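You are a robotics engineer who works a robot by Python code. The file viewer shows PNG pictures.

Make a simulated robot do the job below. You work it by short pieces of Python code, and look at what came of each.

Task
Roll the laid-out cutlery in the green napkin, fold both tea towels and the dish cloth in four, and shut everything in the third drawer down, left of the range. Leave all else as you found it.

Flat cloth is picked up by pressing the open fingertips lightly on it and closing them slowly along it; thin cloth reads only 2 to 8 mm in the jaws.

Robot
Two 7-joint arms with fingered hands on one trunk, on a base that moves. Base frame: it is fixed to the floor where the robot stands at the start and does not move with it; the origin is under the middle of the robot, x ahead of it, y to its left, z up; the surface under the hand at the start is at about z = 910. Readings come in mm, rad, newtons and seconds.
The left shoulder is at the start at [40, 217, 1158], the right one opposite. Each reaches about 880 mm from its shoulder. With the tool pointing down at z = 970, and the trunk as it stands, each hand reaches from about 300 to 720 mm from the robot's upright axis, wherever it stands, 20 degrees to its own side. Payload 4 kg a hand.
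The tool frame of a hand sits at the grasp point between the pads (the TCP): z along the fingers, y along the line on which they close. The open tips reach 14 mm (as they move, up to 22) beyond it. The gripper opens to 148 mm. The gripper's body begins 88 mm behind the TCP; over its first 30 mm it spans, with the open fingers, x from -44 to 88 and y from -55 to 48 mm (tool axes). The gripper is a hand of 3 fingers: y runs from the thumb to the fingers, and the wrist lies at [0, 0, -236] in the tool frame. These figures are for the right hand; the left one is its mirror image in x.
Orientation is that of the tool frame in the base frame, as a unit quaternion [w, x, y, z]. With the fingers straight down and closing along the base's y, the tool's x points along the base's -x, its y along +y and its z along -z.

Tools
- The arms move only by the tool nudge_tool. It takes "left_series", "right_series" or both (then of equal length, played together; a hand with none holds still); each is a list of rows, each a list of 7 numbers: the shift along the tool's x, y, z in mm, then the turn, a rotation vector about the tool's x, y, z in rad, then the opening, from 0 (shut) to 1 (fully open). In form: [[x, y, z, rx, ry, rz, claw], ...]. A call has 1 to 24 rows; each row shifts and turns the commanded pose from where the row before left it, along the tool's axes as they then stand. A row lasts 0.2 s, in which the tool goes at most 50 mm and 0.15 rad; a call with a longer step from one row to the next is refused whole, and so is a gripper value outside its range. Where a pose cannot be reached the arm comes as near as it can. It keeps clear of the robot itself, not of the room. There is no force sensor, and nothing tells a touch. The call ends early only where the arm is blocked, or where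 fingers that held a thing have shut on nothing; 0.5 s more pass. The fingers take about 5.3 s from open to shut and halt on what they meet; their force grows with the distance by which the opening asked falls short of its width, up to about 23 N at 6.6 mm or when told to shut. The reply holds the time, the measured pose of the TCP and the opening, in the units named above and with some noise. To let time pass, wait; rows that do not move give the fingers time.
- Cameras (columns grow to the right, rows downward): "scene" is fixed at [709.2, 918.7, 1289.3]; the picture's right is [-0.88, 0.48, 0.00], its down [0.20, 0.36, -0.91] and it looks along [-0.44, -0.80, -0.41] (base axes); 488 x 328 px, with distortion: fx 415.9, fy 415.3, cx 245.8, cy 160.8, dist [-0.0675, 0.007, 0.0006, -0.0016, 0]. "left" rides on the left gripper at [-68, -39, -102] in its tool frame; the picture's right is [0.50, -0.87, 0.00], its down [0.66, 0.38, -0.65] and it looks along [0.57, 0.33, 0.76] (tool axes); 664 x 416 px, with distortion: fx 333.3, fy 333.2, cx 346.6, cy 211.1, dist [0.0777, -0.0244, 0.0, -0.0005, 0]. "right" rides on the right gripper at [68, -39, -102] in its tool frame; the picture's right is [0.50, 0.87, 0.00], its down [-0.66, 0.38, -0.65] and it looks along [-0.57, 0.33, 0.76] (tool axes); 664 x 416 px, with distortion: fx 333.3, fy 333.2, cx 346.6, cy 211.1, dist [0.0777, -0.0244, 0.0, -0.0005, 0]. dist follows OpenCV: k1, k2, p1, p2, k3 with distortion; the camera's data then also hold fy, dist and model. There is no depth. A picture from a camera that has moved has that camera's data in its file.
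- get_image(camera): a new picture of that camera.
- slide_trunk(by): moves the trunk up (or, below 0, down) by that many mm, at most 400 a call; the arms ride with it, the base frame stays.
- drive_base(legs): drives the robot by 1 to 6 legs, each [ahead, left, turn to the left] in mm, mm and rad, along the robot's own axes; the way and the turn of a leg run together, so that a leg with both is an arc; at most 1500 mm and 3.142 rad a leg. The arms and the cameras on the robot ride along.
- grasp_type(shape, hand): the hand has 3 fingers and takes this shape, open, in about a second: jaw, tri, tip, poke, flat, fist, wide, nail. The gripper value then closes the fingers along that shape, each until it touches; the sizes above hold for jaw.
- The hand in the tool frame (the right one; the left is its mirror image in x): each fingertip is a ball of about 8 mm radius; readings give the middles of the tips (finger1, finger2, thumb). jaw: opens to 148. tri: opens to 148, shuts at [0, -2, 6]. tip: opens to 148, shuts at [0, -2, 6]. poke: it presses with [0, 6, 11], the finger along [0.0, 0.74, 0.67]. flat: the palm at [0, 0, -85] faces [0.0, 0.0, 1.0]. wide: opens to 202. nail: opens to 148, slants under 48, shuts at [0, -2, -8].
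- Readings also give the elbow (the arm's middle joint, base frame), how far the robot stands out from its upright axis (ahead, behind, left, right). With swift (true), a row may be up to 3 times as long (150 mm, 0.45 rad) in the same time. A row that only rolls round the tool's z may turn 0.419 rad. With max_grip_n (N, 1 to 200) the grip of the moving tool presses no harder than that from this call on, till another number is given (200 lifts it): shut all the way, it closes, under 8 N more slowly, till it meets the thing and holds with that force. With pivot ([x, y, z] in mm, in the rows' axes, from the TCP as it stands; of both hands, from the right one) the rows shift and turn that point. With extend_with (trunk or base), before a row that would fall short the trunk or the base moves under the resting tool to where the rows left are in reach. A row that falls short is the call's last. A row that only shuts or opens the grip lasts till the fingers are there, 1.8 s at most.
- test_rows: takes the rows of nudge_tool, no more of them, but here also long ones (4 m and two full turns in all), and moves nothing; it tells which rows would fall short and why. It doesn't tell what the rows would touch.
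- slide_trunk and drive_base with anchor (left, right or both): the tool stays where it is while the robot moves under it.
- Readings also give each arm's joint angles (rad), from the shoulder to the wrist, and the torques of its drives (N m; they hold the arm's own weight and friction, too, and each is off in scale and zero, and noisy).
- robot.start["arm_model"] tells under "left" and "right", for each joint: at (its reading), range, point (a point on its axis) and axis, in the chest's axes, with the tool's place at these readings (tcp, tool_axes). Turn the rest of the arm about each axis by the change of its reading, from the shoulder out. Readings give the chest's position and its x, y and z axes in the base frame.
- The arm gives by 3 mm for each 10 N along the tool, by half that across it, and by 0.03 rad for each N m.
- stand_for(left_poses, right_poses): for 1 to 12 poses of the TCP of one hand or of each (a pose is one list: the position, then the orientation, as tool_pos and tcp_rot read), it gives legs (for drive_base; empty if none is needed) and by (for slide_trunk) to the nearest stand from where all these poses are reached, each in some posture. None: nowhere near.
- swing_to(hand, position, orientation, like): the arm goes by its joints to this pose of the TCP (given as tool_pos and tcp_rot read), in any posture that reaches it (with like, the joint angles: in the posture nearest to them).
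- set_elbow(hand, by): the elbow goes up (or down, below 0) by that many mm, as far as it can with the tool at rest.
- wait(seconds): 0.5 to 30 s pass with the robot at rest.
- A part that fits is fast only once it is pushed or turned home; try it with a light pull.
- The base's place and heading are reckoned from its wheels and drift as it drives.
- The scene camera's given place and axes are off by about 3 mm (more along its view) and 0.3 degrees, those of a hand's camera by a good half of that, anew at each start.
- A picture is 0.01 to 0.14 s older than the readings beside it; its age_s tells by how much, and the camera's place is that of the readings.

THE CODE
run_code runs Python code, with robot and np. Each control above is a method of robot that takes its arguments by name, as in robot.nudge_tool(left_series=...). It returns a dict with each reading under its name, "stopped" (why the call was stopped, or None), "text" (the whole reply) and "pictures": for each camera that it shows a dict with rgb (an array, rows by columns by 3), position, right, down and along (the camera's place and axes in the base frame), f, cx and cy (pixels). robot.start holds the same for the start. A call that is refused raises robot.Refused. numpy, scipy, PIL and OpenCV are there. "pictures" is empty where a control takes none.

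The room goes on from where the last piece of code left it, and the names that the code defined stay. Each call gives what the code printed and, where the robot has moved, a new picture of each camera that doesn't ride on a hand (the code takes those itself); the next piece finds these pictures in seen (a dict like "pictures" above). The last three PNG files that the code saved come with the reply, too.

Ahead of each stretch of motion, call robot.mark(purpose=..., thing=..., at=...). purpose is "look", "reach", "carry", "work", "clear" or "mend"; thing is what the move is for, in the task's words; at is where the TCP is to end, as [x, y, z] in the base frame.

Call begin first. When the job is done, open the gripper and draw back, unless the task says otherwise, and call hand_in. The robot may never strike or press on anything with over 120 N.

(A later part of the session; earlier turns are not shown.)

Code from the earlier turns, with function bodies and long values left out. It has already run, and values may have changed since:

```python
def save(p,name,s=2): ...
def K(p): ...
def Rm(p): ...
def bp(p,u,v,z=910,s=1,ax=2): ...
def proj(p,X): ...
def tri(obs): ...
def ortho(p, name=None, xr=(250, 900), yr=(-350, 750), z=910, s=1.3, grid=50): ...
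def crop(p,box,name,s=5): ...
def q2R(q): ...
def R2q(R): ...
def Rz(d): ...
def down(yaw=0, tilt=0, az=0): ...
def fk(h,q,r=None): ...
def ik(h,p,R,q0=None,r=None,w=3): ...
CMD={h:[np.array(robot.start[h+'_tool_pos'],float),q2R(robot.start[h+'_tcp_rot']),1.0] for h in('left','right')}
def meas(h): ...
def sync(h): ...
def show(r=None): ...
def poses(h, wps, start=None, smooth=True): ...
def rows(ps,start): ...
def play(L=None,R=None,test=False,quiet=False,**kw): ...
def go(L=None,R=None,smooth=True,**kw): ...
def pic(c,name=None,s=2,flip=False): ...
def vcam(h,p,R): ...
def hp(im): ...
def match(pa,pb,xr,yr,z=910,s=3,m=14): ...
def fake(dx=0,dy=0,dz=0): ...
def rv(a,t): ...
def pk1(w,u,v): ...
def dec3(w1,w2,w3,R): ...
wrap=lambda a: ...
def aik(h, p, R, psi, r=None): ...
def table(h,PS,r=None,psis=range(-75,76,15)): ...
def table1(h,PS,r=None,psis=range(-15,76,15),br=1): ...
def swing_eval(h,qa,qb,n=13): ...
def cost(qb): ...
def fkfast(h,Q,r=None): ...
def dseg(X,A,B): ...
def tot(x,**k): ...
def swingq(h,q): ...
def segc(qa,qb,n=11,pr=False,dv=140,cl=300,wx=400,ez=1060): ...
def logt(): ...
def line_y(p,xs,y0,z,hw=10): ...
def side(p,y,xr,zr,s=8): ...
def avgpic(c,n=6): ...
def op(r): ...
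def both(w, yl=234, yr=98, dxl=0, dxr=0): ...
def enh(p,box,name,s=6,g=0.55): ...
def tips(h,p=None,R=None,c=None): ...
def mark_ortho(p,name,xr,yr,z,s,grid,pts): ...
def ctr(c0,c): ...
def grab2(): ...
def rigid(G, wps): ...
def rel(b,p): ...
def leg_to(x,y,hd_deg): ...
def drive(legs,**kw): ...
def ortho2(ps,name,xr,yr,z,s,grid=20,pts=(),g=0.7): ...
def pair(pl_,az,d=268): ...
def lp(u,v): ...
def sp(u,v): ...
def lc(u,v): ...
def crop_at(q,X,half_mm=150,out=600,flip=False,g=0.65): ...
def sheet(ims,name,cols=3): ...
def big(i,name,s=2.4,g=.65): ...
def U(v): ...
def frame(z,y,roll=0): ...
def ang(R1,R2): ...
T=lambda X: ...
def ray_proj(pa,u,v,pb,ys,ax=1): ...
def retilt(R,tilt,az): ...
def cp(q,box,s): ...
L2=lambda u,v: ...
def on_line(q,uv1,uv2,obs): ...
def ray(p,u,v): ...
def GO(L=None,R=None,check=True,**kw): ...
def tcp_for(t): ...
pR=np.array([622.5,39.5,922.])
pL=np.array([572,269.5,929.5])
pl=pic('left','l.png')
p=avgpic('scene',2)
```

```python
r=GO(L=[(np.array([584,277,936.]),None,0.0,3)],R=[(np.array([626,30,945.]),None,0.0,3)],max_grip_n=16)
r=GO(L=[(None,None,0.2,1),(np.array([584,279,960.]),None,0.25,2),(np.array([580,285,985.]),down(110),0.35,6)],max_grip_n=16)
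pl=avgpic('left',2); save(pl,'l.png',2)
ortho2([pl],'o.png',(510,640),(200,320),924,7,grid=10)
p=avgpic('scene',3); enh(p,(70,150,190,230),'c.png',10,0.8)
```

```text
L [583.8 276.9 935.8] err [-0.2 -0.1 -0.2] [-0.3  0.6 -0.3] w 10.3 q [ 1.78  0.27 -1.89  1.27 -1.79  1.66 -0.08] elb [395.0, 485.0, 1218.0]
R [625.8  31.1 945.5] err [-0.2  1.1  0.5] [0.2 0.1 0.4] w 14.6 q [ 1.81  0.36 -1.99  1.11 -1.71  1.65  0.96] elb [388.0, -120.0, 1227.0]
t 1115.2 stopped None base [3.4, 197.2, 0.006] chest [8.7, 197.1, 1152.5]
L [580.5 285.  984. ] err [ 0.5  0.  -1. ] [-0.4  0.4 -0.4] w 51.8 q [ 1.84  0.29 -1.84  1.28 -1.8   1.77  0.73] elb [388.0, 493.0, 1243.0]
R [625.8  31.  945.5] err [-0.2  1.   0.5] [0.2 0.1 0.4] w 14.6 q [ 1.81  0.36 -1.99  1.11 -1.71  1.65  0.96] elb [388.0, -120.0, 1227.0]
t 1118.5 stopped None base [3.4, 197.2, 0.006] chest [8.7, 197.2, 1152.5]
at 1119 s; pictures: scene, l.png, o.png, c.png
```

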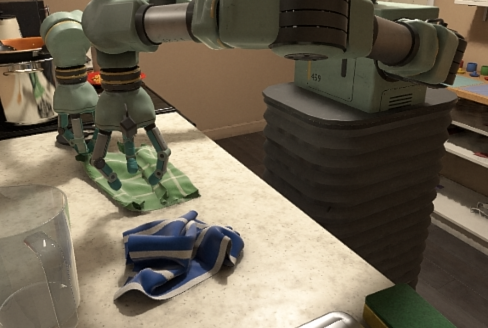

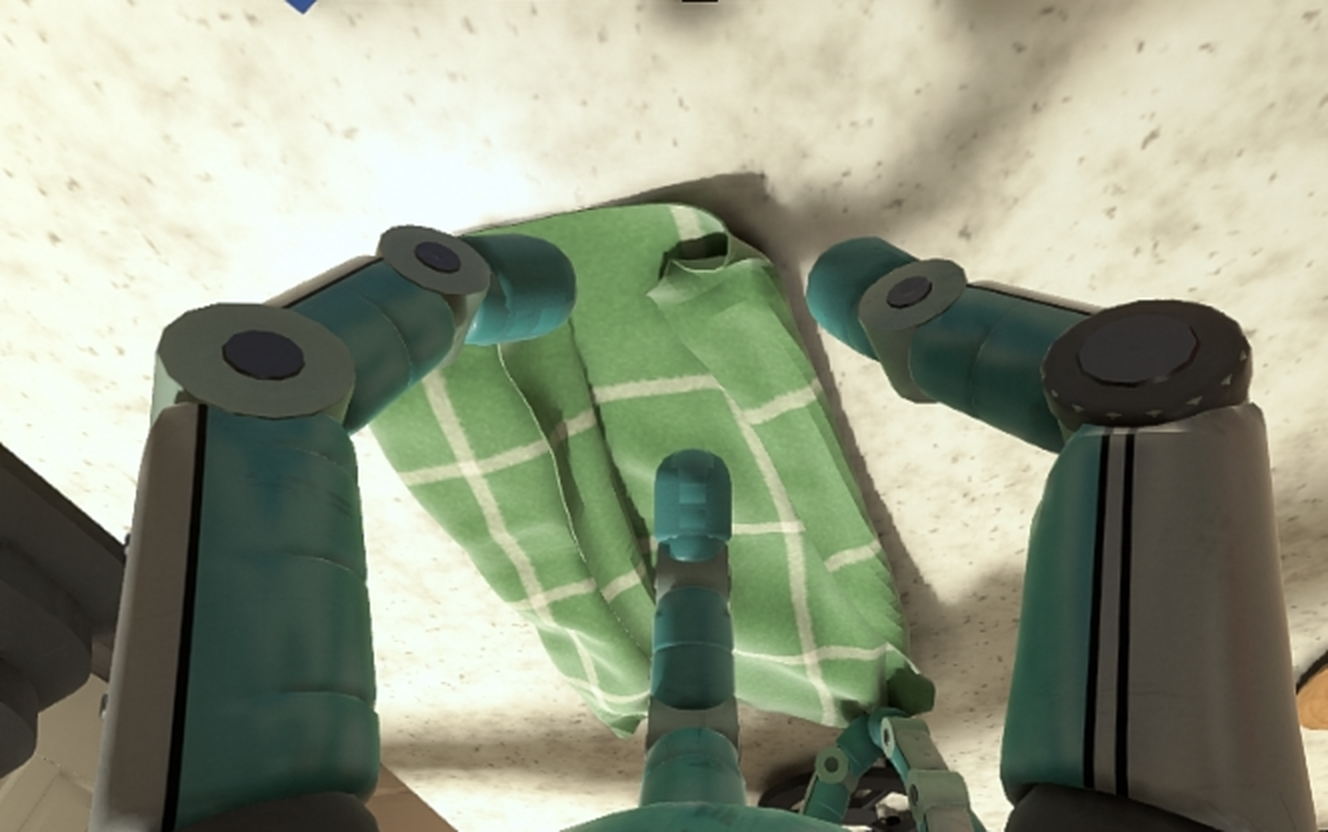

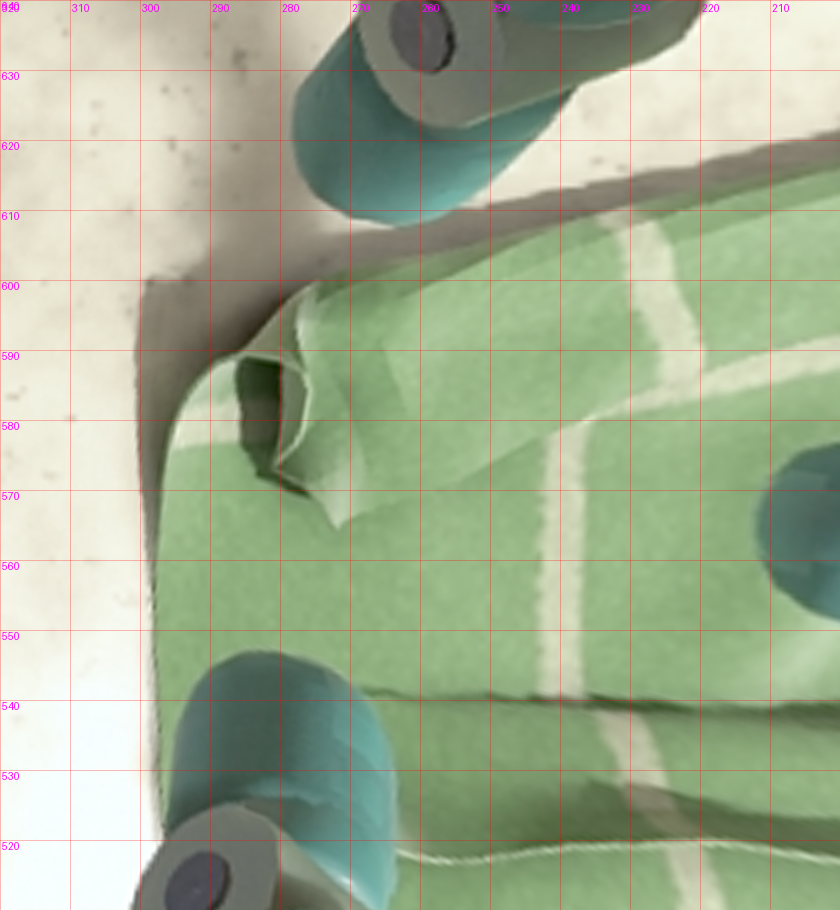

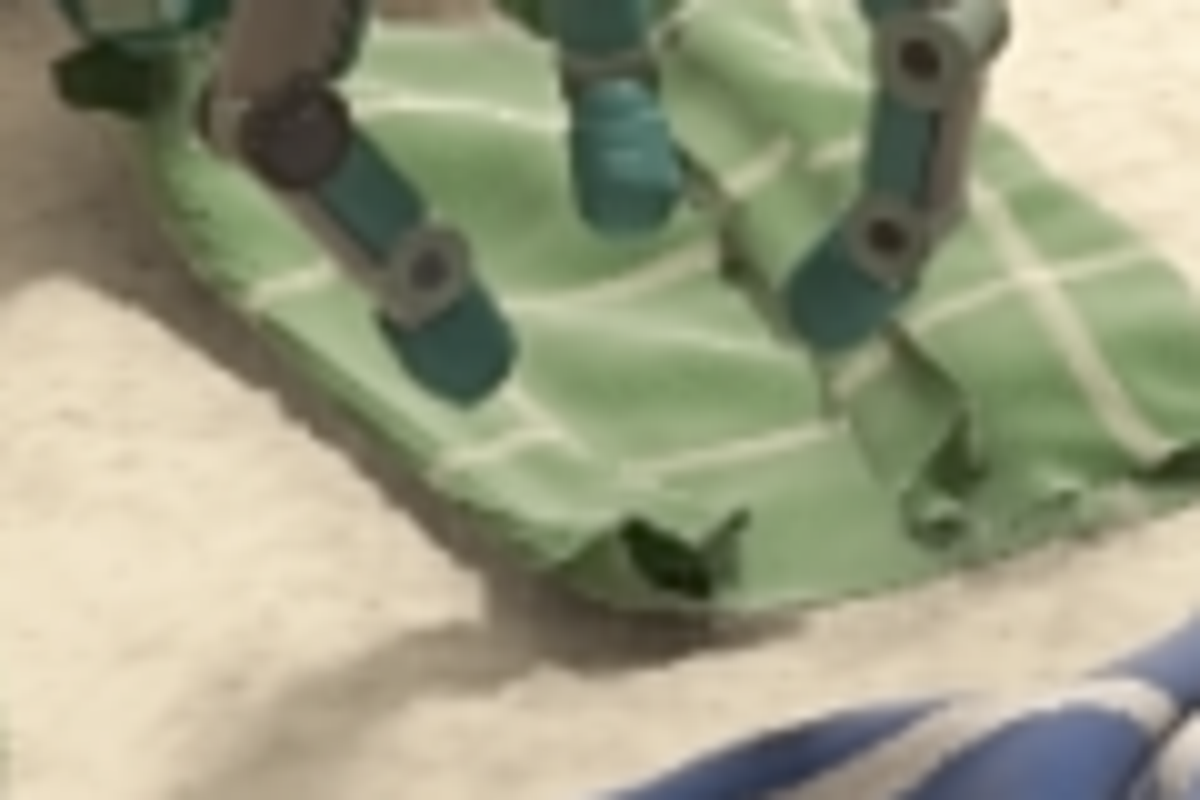

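```python
f=cp(p,(70,150),10)
ct,e=tri([(pl,648,294,2),f(748,512)]); print(ct,e)
pL=np.array([567,271.5,932.])
r=GO(L=[(pL+[0,0,22],down(60),0.2,6),(pL,None,0.2,3)],max_grip_n=16)
pl=pic('left','l1.png')
r=GO(L=[(None,None,0.02,5),(None,None,0.0,2)],max_grip_n=18,smooth=False)
pl=pic('left','l0.png')
r=GO(L=[(np.array([578,274,955.]),None,0.0,3)],max_grip_n=18)
pl=pic('left','l.png')
p=avgpic('scene',2); enh(p,(70,140,190,230),'c.png',9,0.8)
```

```text
[560.5  270.04 919.66] [3.9, 3.9]
L [566.9 271.6 931.5] err [-0.1  0.1 -0.5] [-0.1  0.6 -0.4] w 29.8 q [ 1.78  0.28 -1.89  1.36 -1.8   1.64 -0.01] elb [394.0, 489.0, 1220.0]
R [625.9  31.  945.5] err [-0.1  1.   0.5] [0.2 0.1 0.4] w 14.6 q [ 1.81  0.36 -1.99  1.11 -1.71  1.65  0.96] elb [388.0, -120.0, 1227.0]
t 1120.8 stopped None base [3.4, 197.2, 0.006] chest [8.8, 197.2, 1152.5]
L [566.9 271.4 931.7] err [-0.1 -0.1 -0.3] [-0.   0.5 -0.4] w 0.0 q [ 1.78  0.28 -1.89  1.36 -1.8   1.64 -0.01] elb [394.0, 489.0, 1220.0]
R [625.8  30.9 945.5] err [-0.2  0.9  0.5] [0.2 0.1 0.4] w 14.6 q [ 1.81  0.36 -1.99  1.11 -1.71  1.65  0.96] elb [388.0, -120.0, 1227.0]
t 1124.9 stopped None base [3.4, 197.2, 0.006] chest [8.7, 197.1, 1152.5]
L [577.9 273.9 954.7] err [-0.1 -0.1 -0.3] [-0.1  0.6 -0.3] w 0.0 q [ 1.82  0.27 -1.89  1.29 -1.77  1.68 -0.08] elb [393.0, 484.0, 1232.0]
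R [625.8  31.  945.5] err [-0.2  1.   0.5] [0.2 0.1 0.4] w 14.6 q [ 1.81  0.36 -1.99  1.11 -1.71  1.65  0.96] elb [388.0, -120.0, 1227.0]
t 1126.1 stopped None base [3.4, 197.2, 0.006] chest [8.7, 197.1, 1152.5]
at 1128 s; pictures: scene, l0.png, l.png, c.png
```

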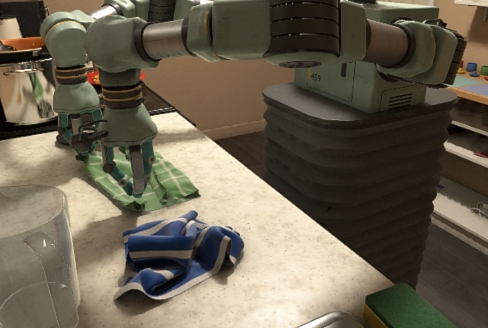

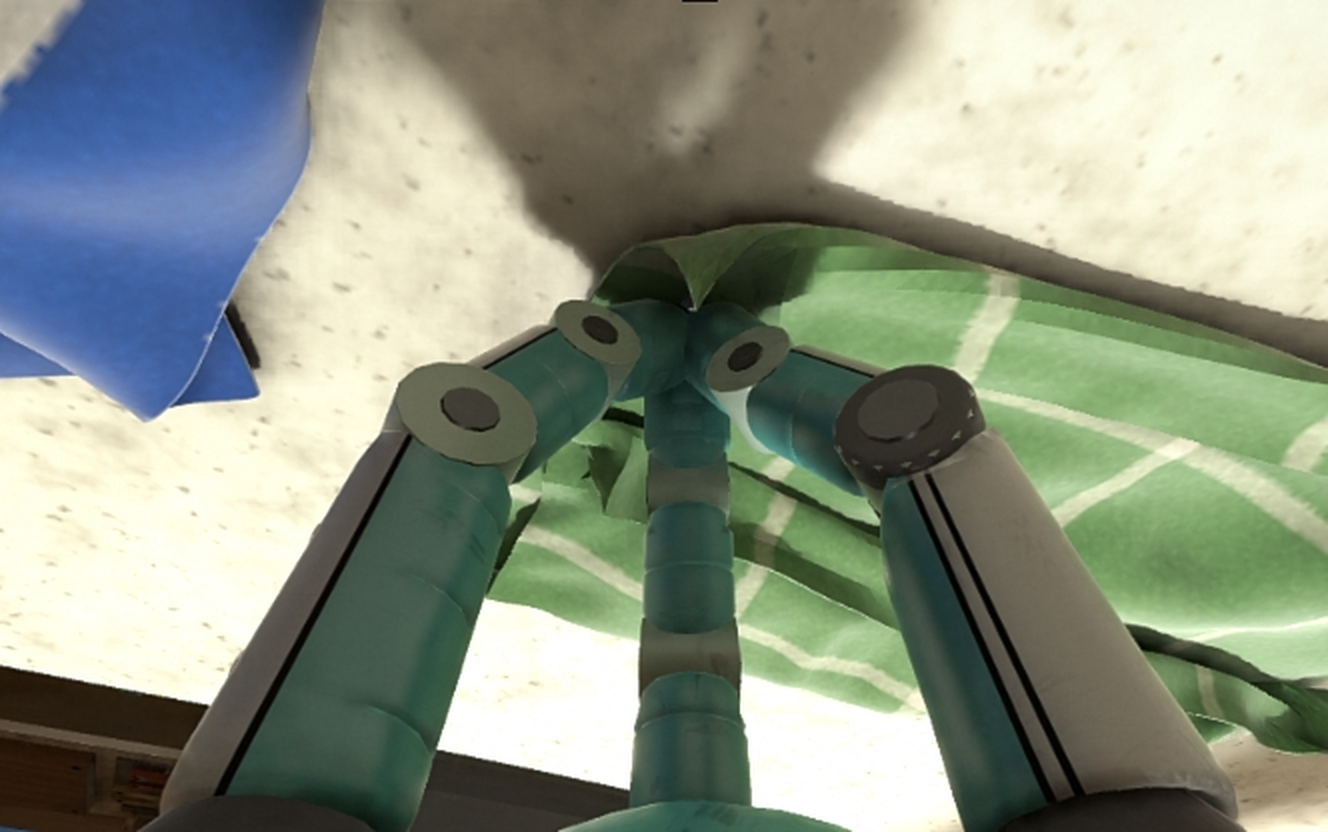

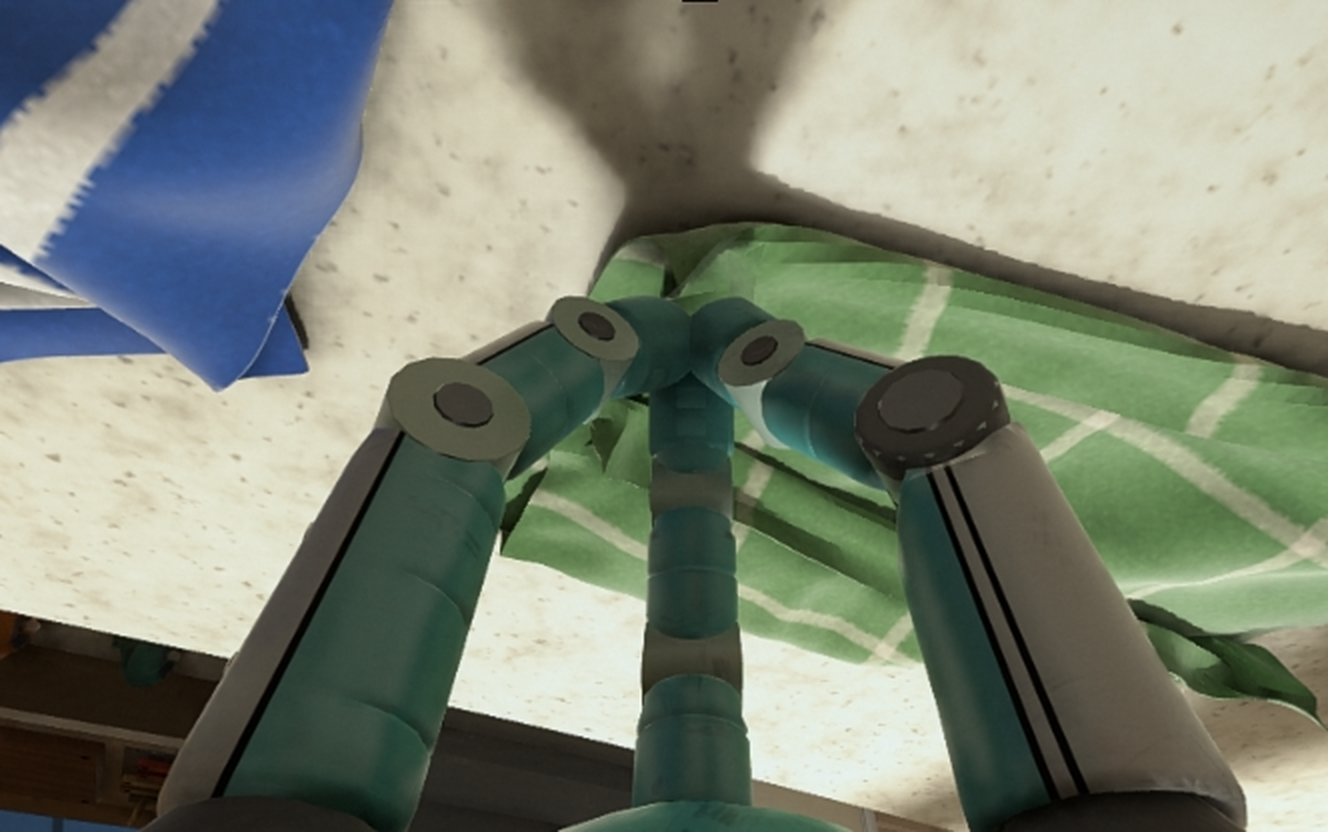

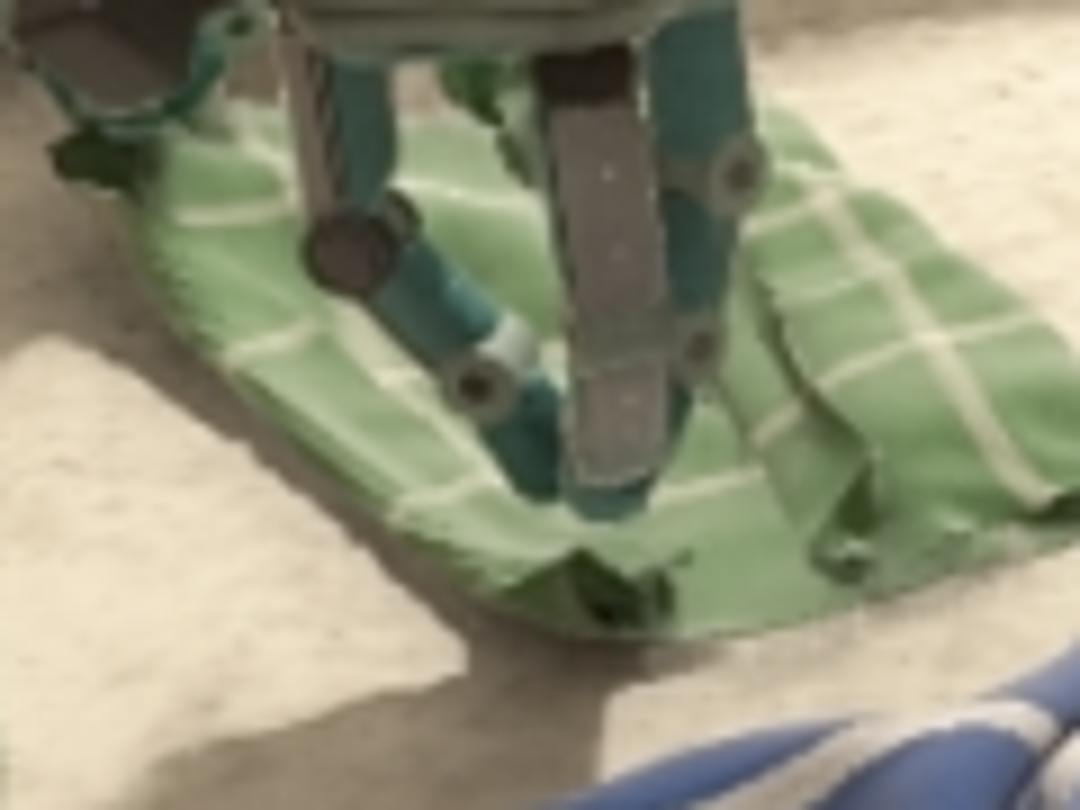

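```python
r=GO(L=[(np.array([571,268,942.]),None,0.0,2),(np.array([572,268,930.]),None,0.0,2),(np.array([600,270,929.5]),None,0.0,4),(np.array([642,274,927.5]),down(60,5,0),0.0,6)],max_grip_n=18,smooth=False)
pl=pic('left','l0.png')
r=GO(L=[(np.array([644,275,950.]),None,0.2,2),(np.array([622,270,985.]),down(110),0.3,6)],max_grip_n=18)
pl=avgpic('left',2); save(pl,'l.png',2)
ortho2([pl],'o.png',(520,680),(190,320),918,6,grid=10)
```

```text
L [641.9 273.1 928.4] err [-0.1 -0.9  0.9] [-0.3  0.8 -0.4] w 0.0 q [ 1.74  0.17 -1.91  1.01 -1.79  1.6  -0.21] elb [403.0, 449.0, 1204.0]
R [625.8  30.7 945.5] err [-0.2  0.7  0.5] [ 0.3 -0.   0.4] w 14.6 q [ 1.81  0.36 -1.99  1.11 -1.71  1.65  0.96] elb [388.0, -120.0, 1227.0]
t 1131.0 stopped None base [3.4, 197.2, 0.006] chest [8.4, 196.8, 1152.5]
L [622.3 269.5 984.4] err [ 0.3 -0.5 -0.6] [-0.1  0.6 -0. ] w 42.7 q [ 1.82  0.15 -1.89  0.97 -1.77  1.8   0.55] elb [397.0, 442.0, 1236.0]
R [625.8  30.8 945.5] err [-0.2  0.8  0.5] [0.2 0.1 0.4] w 14.6 q [ 1.81  0.36 -1.99  1.11 -1.71  1.65  0.96] elb [388.0, -120.0, 1227.0]
t 1134.6 stopped None base [3.4, 197.2, 0.006] chest [8.8, 196.9, 1152.5]
at 1135 s; pictures: scene, l0.png, l.png, o.png
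```

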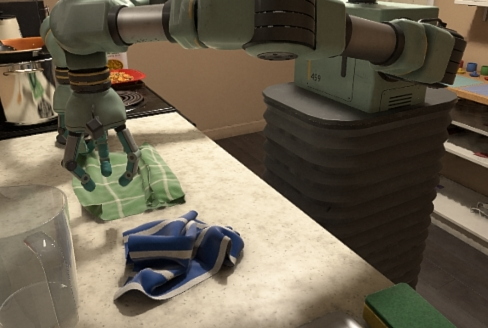

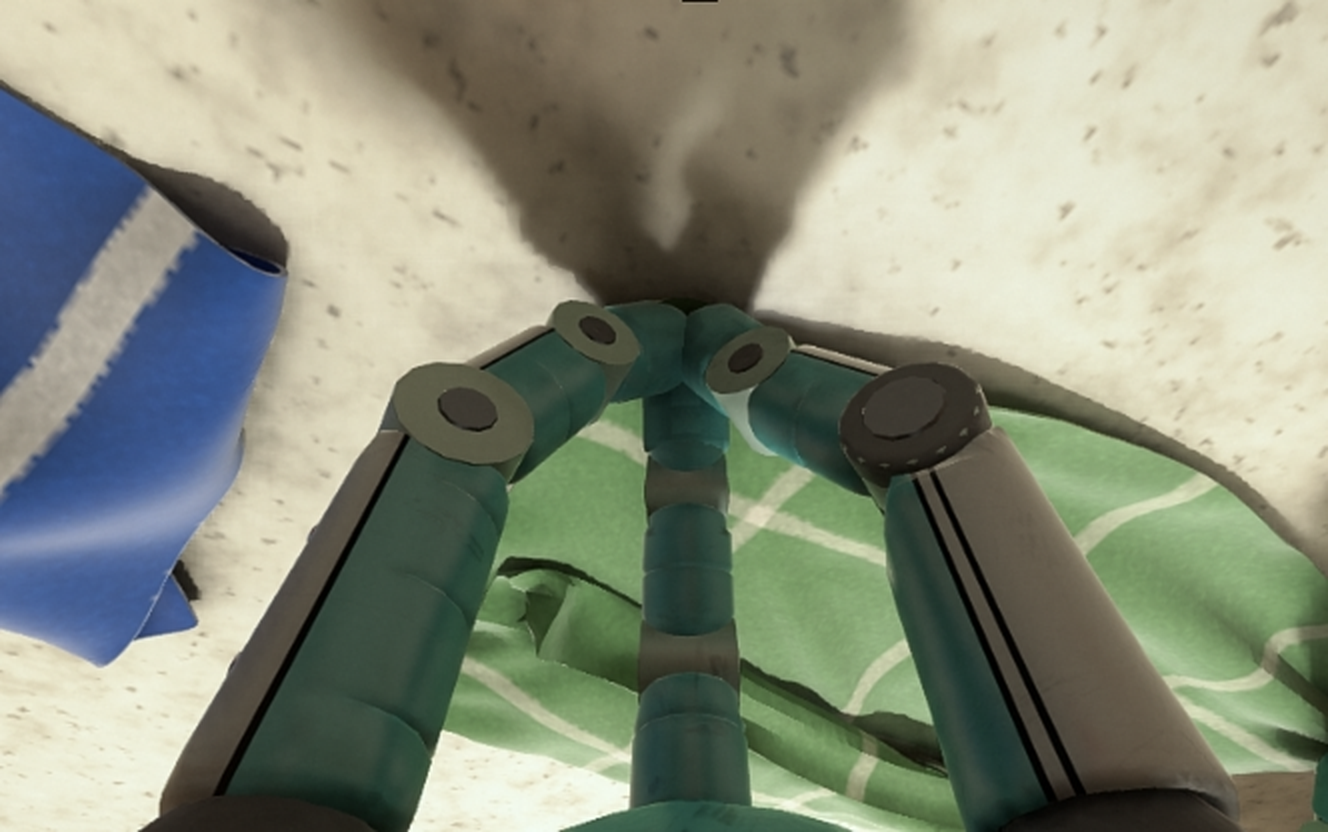

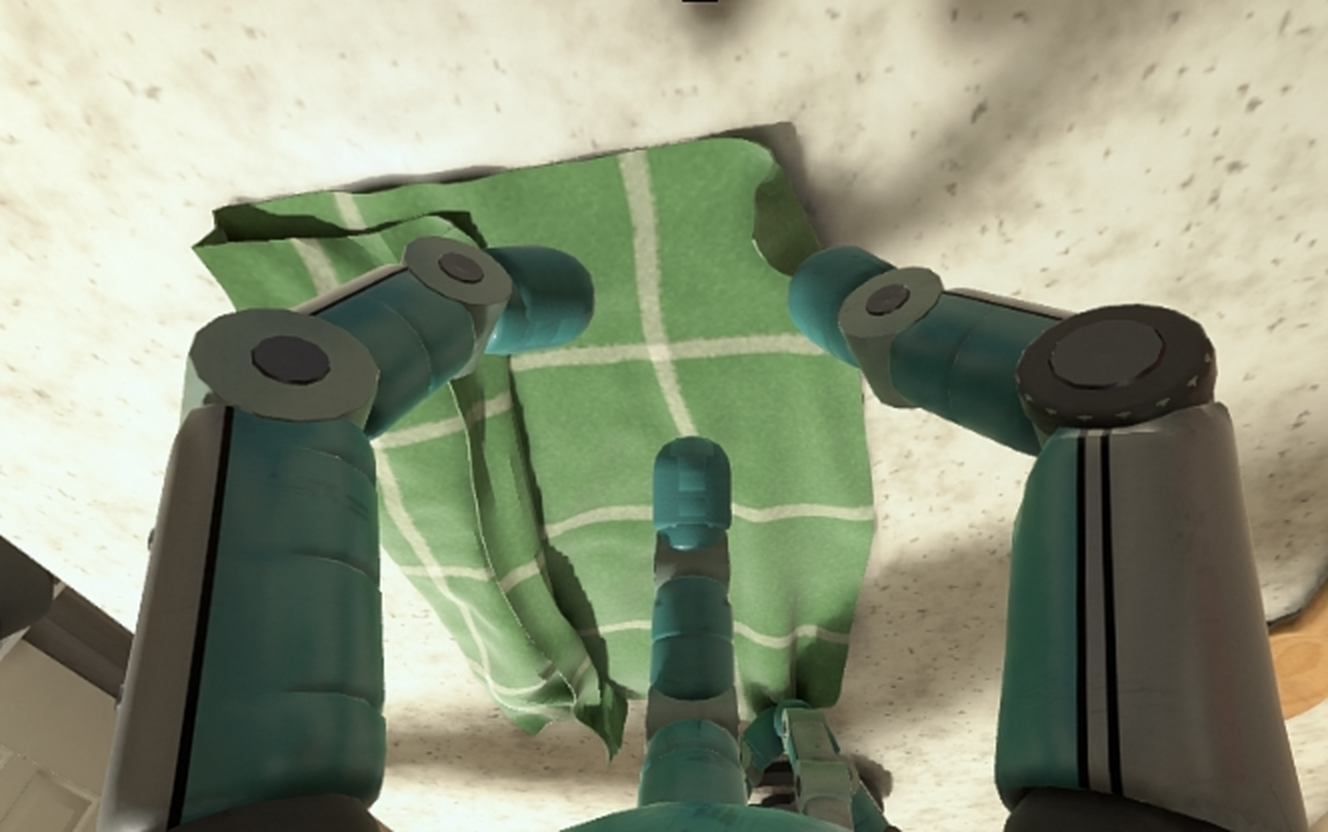

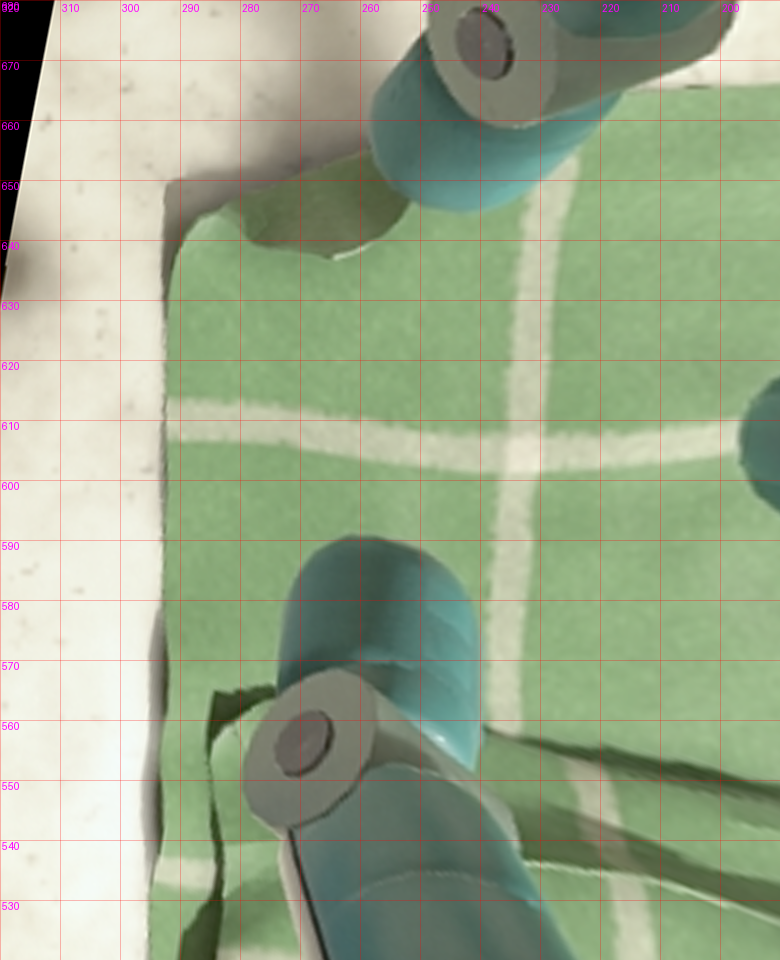

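```python
show()
p=pic('scene','s.png'); pl=pic('left','l.png'); pr=pic('right','r.png')
```

```text
L [622.3 269.5 984.4] err [ 0.3 -0.5 -0.6] [-0.1  0.6 -0. ] w 42.7 q [ 1.82  0.15 -1.89  0.97 -1.77  1.8   0.55] elb [397.0, 442.0, 1236.0]
R [625.8  30.8 945.5] err [-0.2  0.8  0.5] [0.2 0.1 0.4] w 14.6 q [ 1.81  0.36 -1.99  1.11 -1.71  1.65  0.96] elb [388.0, -120.0, 1227.0]
t 1134.6 stopped None base [3.4, 197.2, 0.006] chest [8.8, 196.9, 1152.5]
at 1135 s; pictures: s.png, l.png, r.png
```

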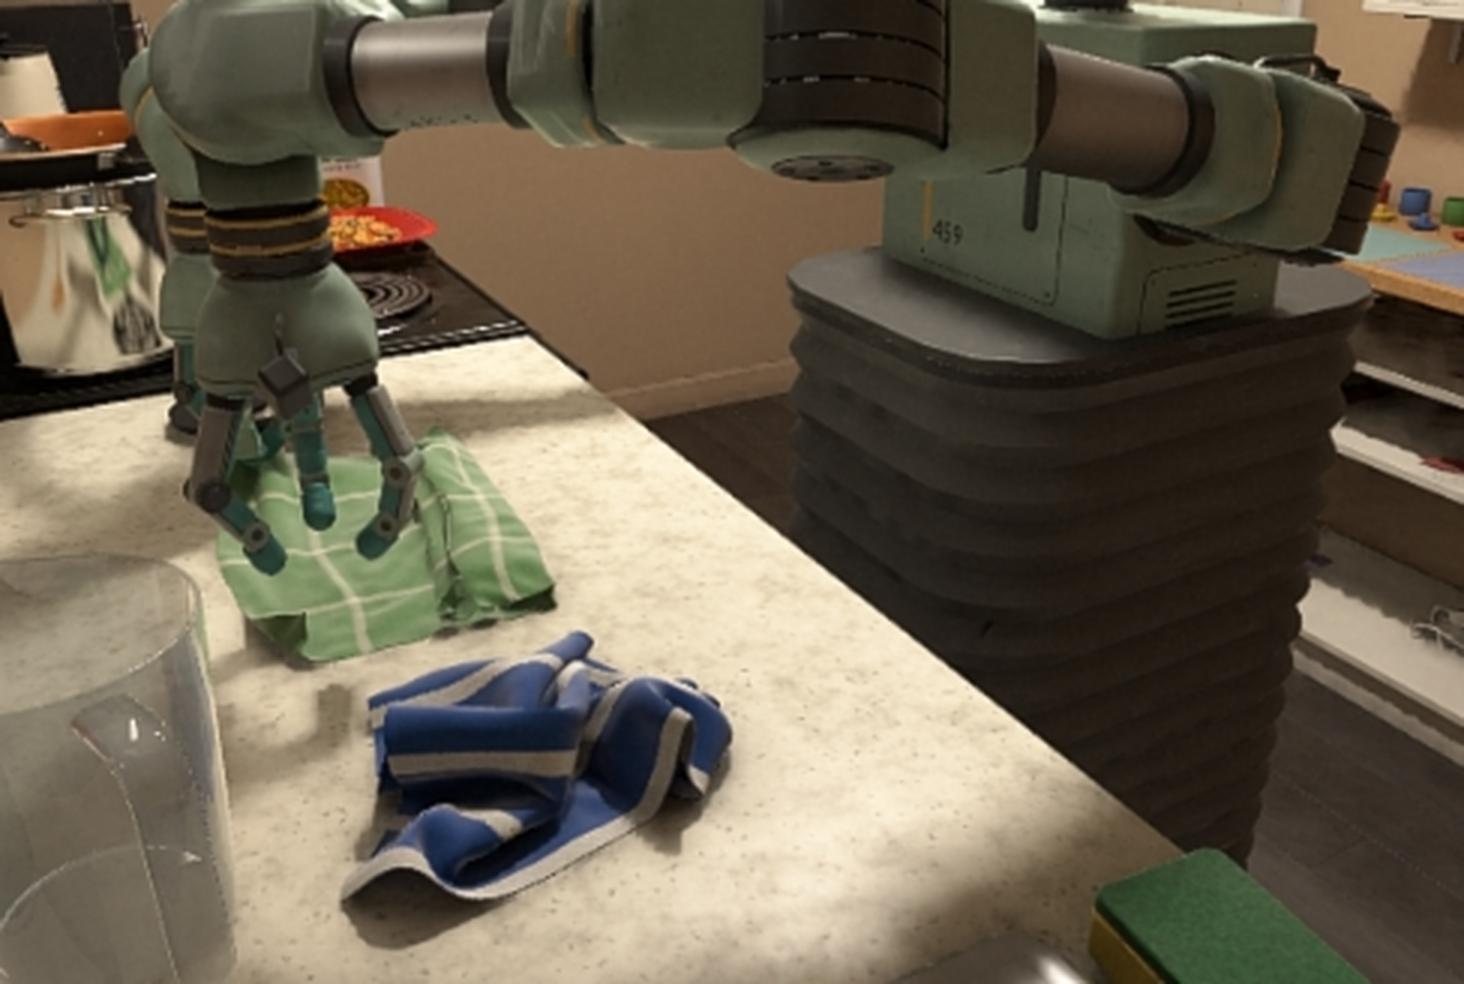

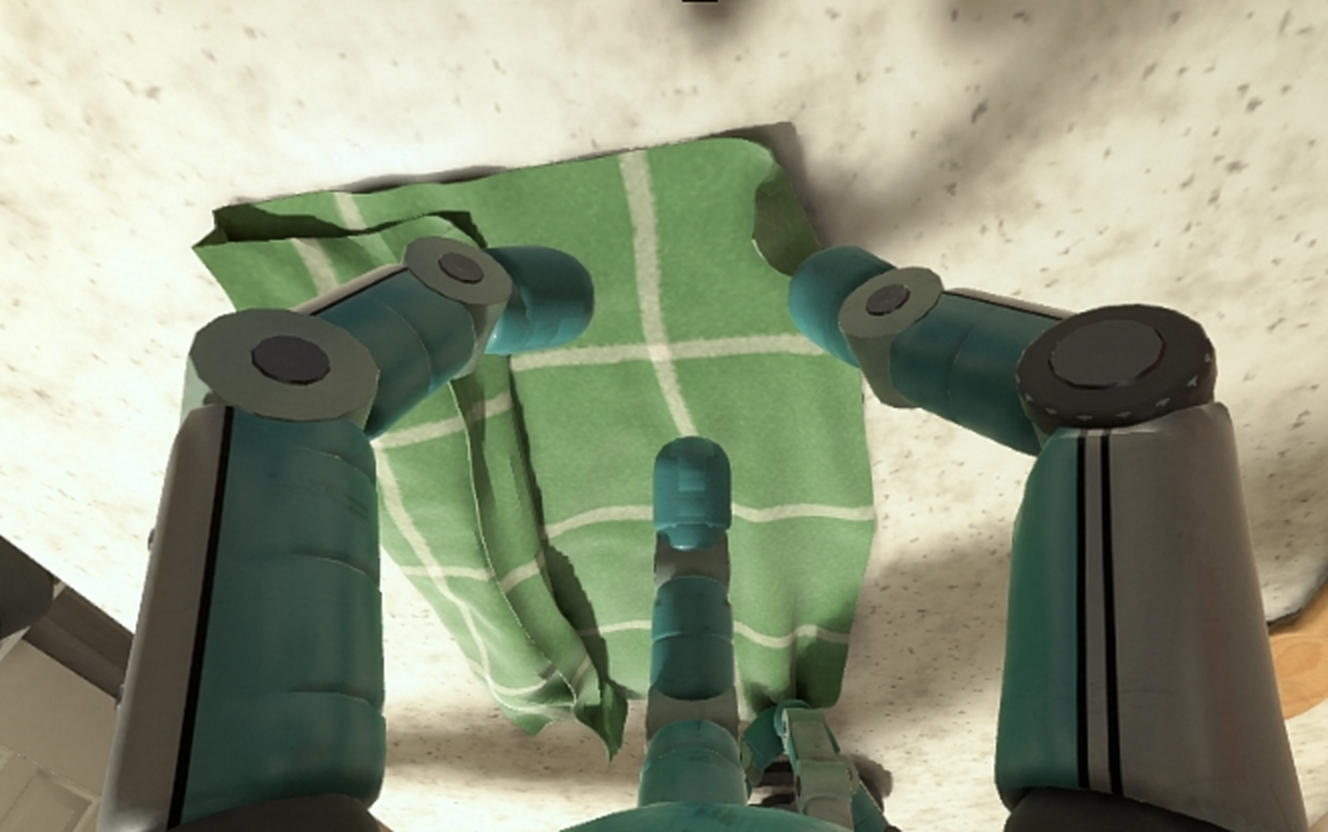

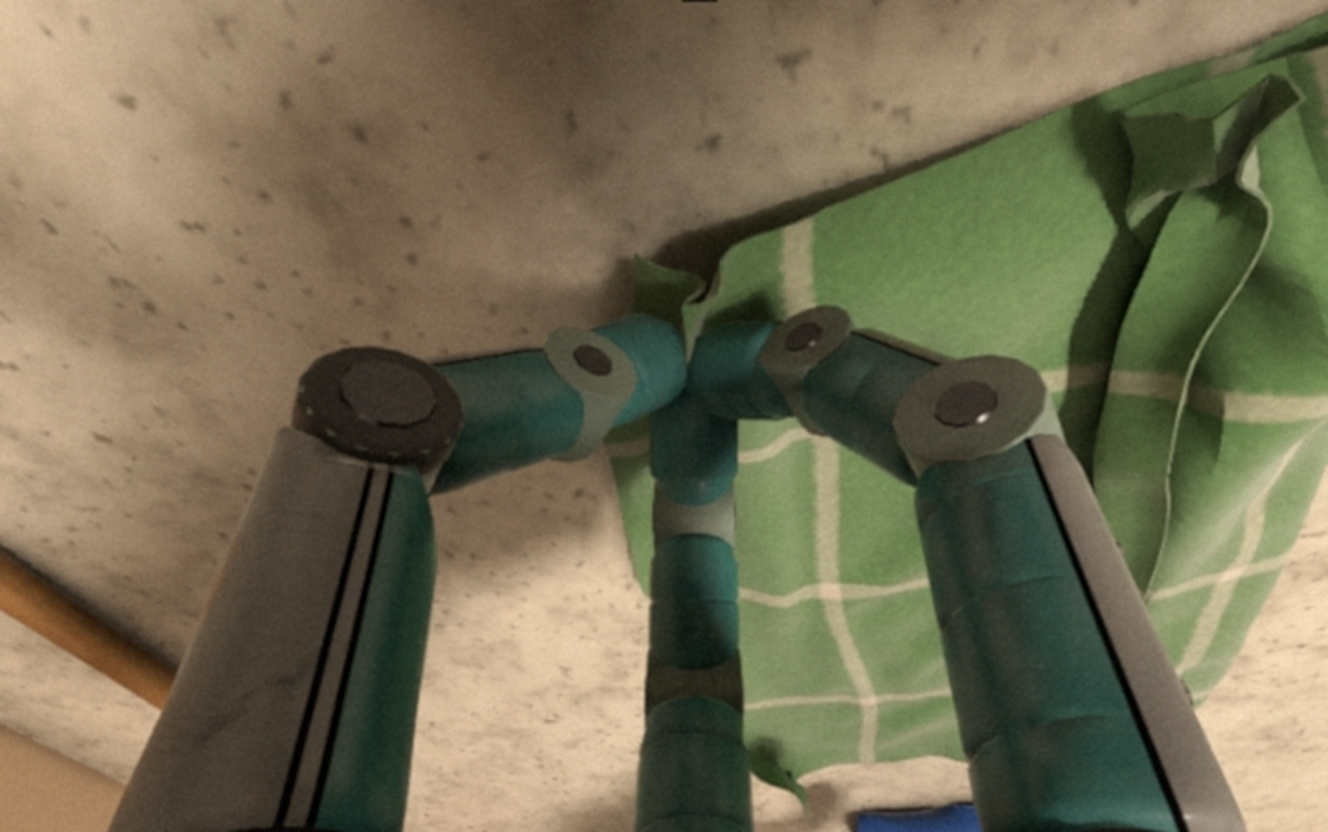

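```python
import inspect
ortho2([pl,p],'o.png',(440,700),(-10,330),915,3)
```

```text
at 1135 s; pictures: o.png
```

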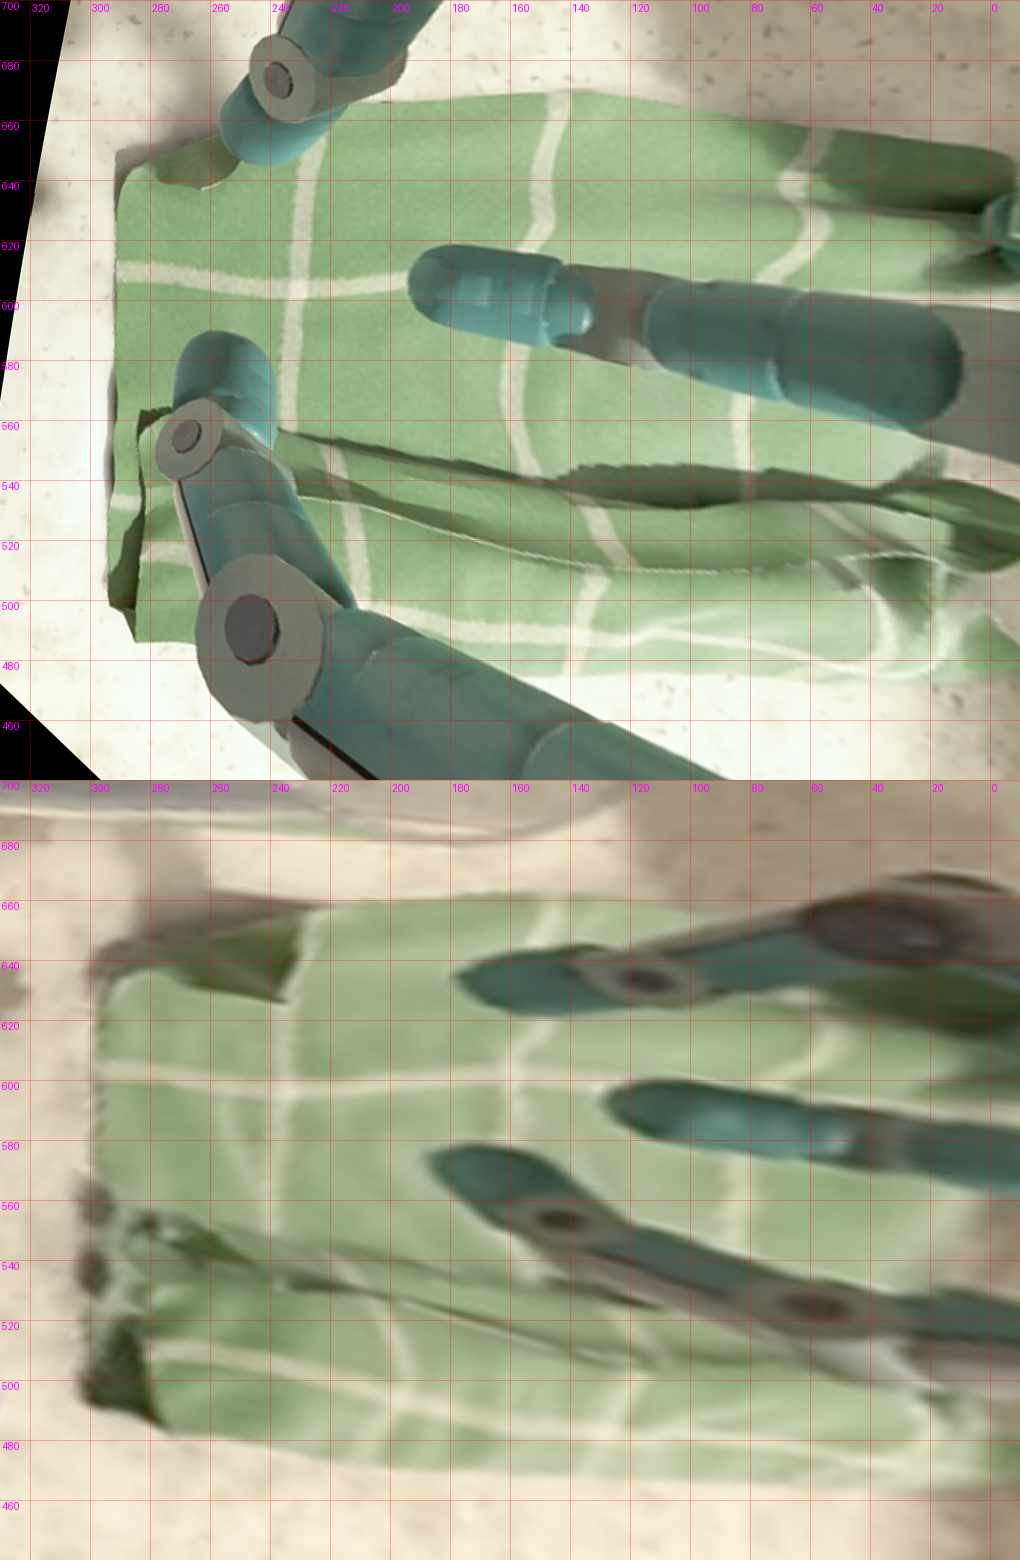

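```python
robot.mark(purpose='reach',thing='green napkin, left tail corner',at=[634,268,923])
Rl=down(110)
GO(L=[(np.array([634,268,945.]),Rl,.27,3),(np.array([634,268,923.]),Rl,.27,3)])
GO(L=[(None,None,.03,7),(None,None,0,1),(None,None,0,1)],max_grip_n=17,smooth=False)
pl=pic('left','l.png')
```

```text
L [634.4 267.  925.5] err [ 0.4 -1.   2.5] [-0.2  0.4 -0.2] w 40.1 q [ 1.71  0.12 -1.89  0.9  -1.78  1.71  0.55] elb [405.0, 431.0, 1196.0]
R [625.4  30.6 945.9] err [-0.6  0.6  0.9] [ 0.3 -0.   0.4] w 14.6 q [ 1.81  0.36 -1.99  1.11 -1.71  1.65  0.96] elb [388.0, -120.0, 1227.0]
t 1136.4 stopped None base [3.4, 197.2, 0.006] chest [8.0, 196.8, 1152.6]
L [633.3 267.4 922.3] err [-0.7 -0.6 -0.7] [-0.2  0.5 -0.2] w 16.8 q [ 1.71  0.12 -1.89  0.91 -1.78  1.71  0.56] elb [405.0, 433.0, 1195.0]
R [625.8  30.8 945.5] err [-0.2  0.8  0.5] [ 0.3 -0.   0.4] w 14.6 q [ 1.82  0.36 -1.99  1.12 -1.71  1.65  0.96] elb [387.0, -120.0, 1227.0]
t 1139.6 stopped None base [3.4, 197.2, 0.006] chest [8.9, 196.9, 1152.5]
at 1140 s; pictures: scene, l.png
```

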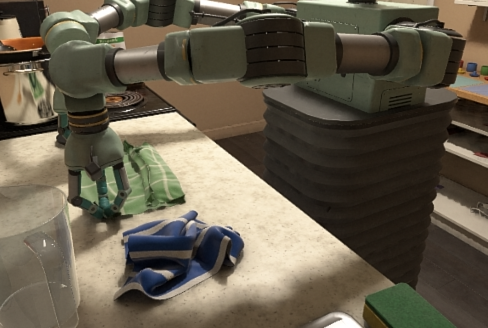

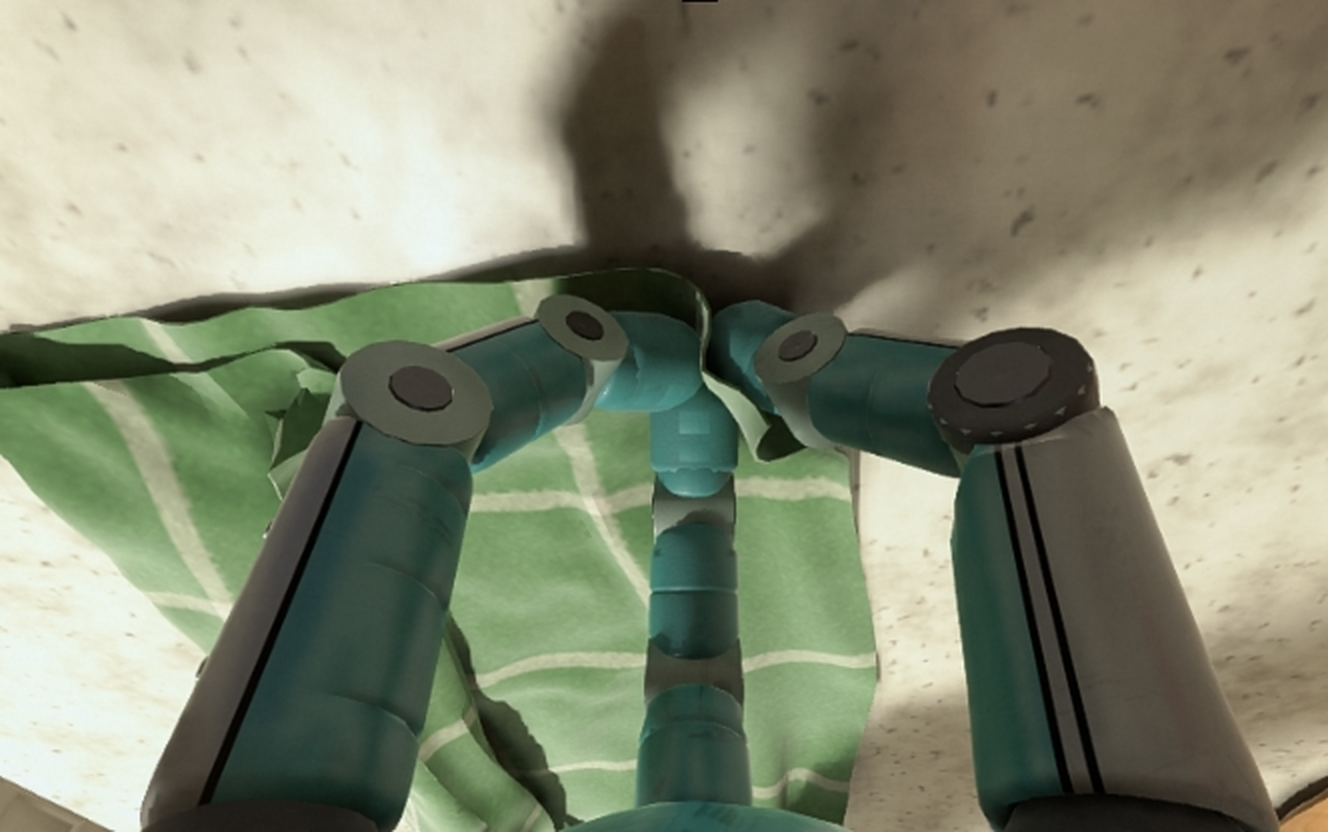

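```python
robot.mark(purpose='work',thing='green napkin: roll the tail over the cutlery',at=[520,275,1010])
Rl=down(110); Rr=down(45)
A=lambda *a:np.array(a,float)
GO(L=[(A(622,271,958),Rl,0,3),(A(590,274,995),Rl,0,3),(A(535,275,1012),Rl,0,3)],
   R=[(A(612,29,965),Rr,0,3),(A(578,27,997),Rr,0,3),(A(520,25,1012),Rr,0,3)],max_grip_n=18)
p=pic('scene','s.png'); pl=pic('left','l.png'); pr=pic('right','r.png')
```

```text
L [ 534.9  275.5 1012.2] err [-0.1  0.5  0.2] [-0.2  0.5 -0.2] w 12.5 q [ 1.92  0.34 -1.82  1.49 -1.78  1.78  0.88] elb [376.0, 509.0, 1268.0]
R [ 520.3   24.7 1012.4] err [ 0.3 -0.3  0.4] [ 0.3 -0.   0.4] w 12.5 q [ 2.02  0.57 -1.95  1.66 -1.73  1.7   1.25] elb [339.0, -192.0, 1282.0]
t 1143.1 stopped None base [3.4, 197.2, 0.006] chest [8.6, 196.9, 1152.5]
at 1145 s; pictures: scene, s.png, l.png, r.png
```

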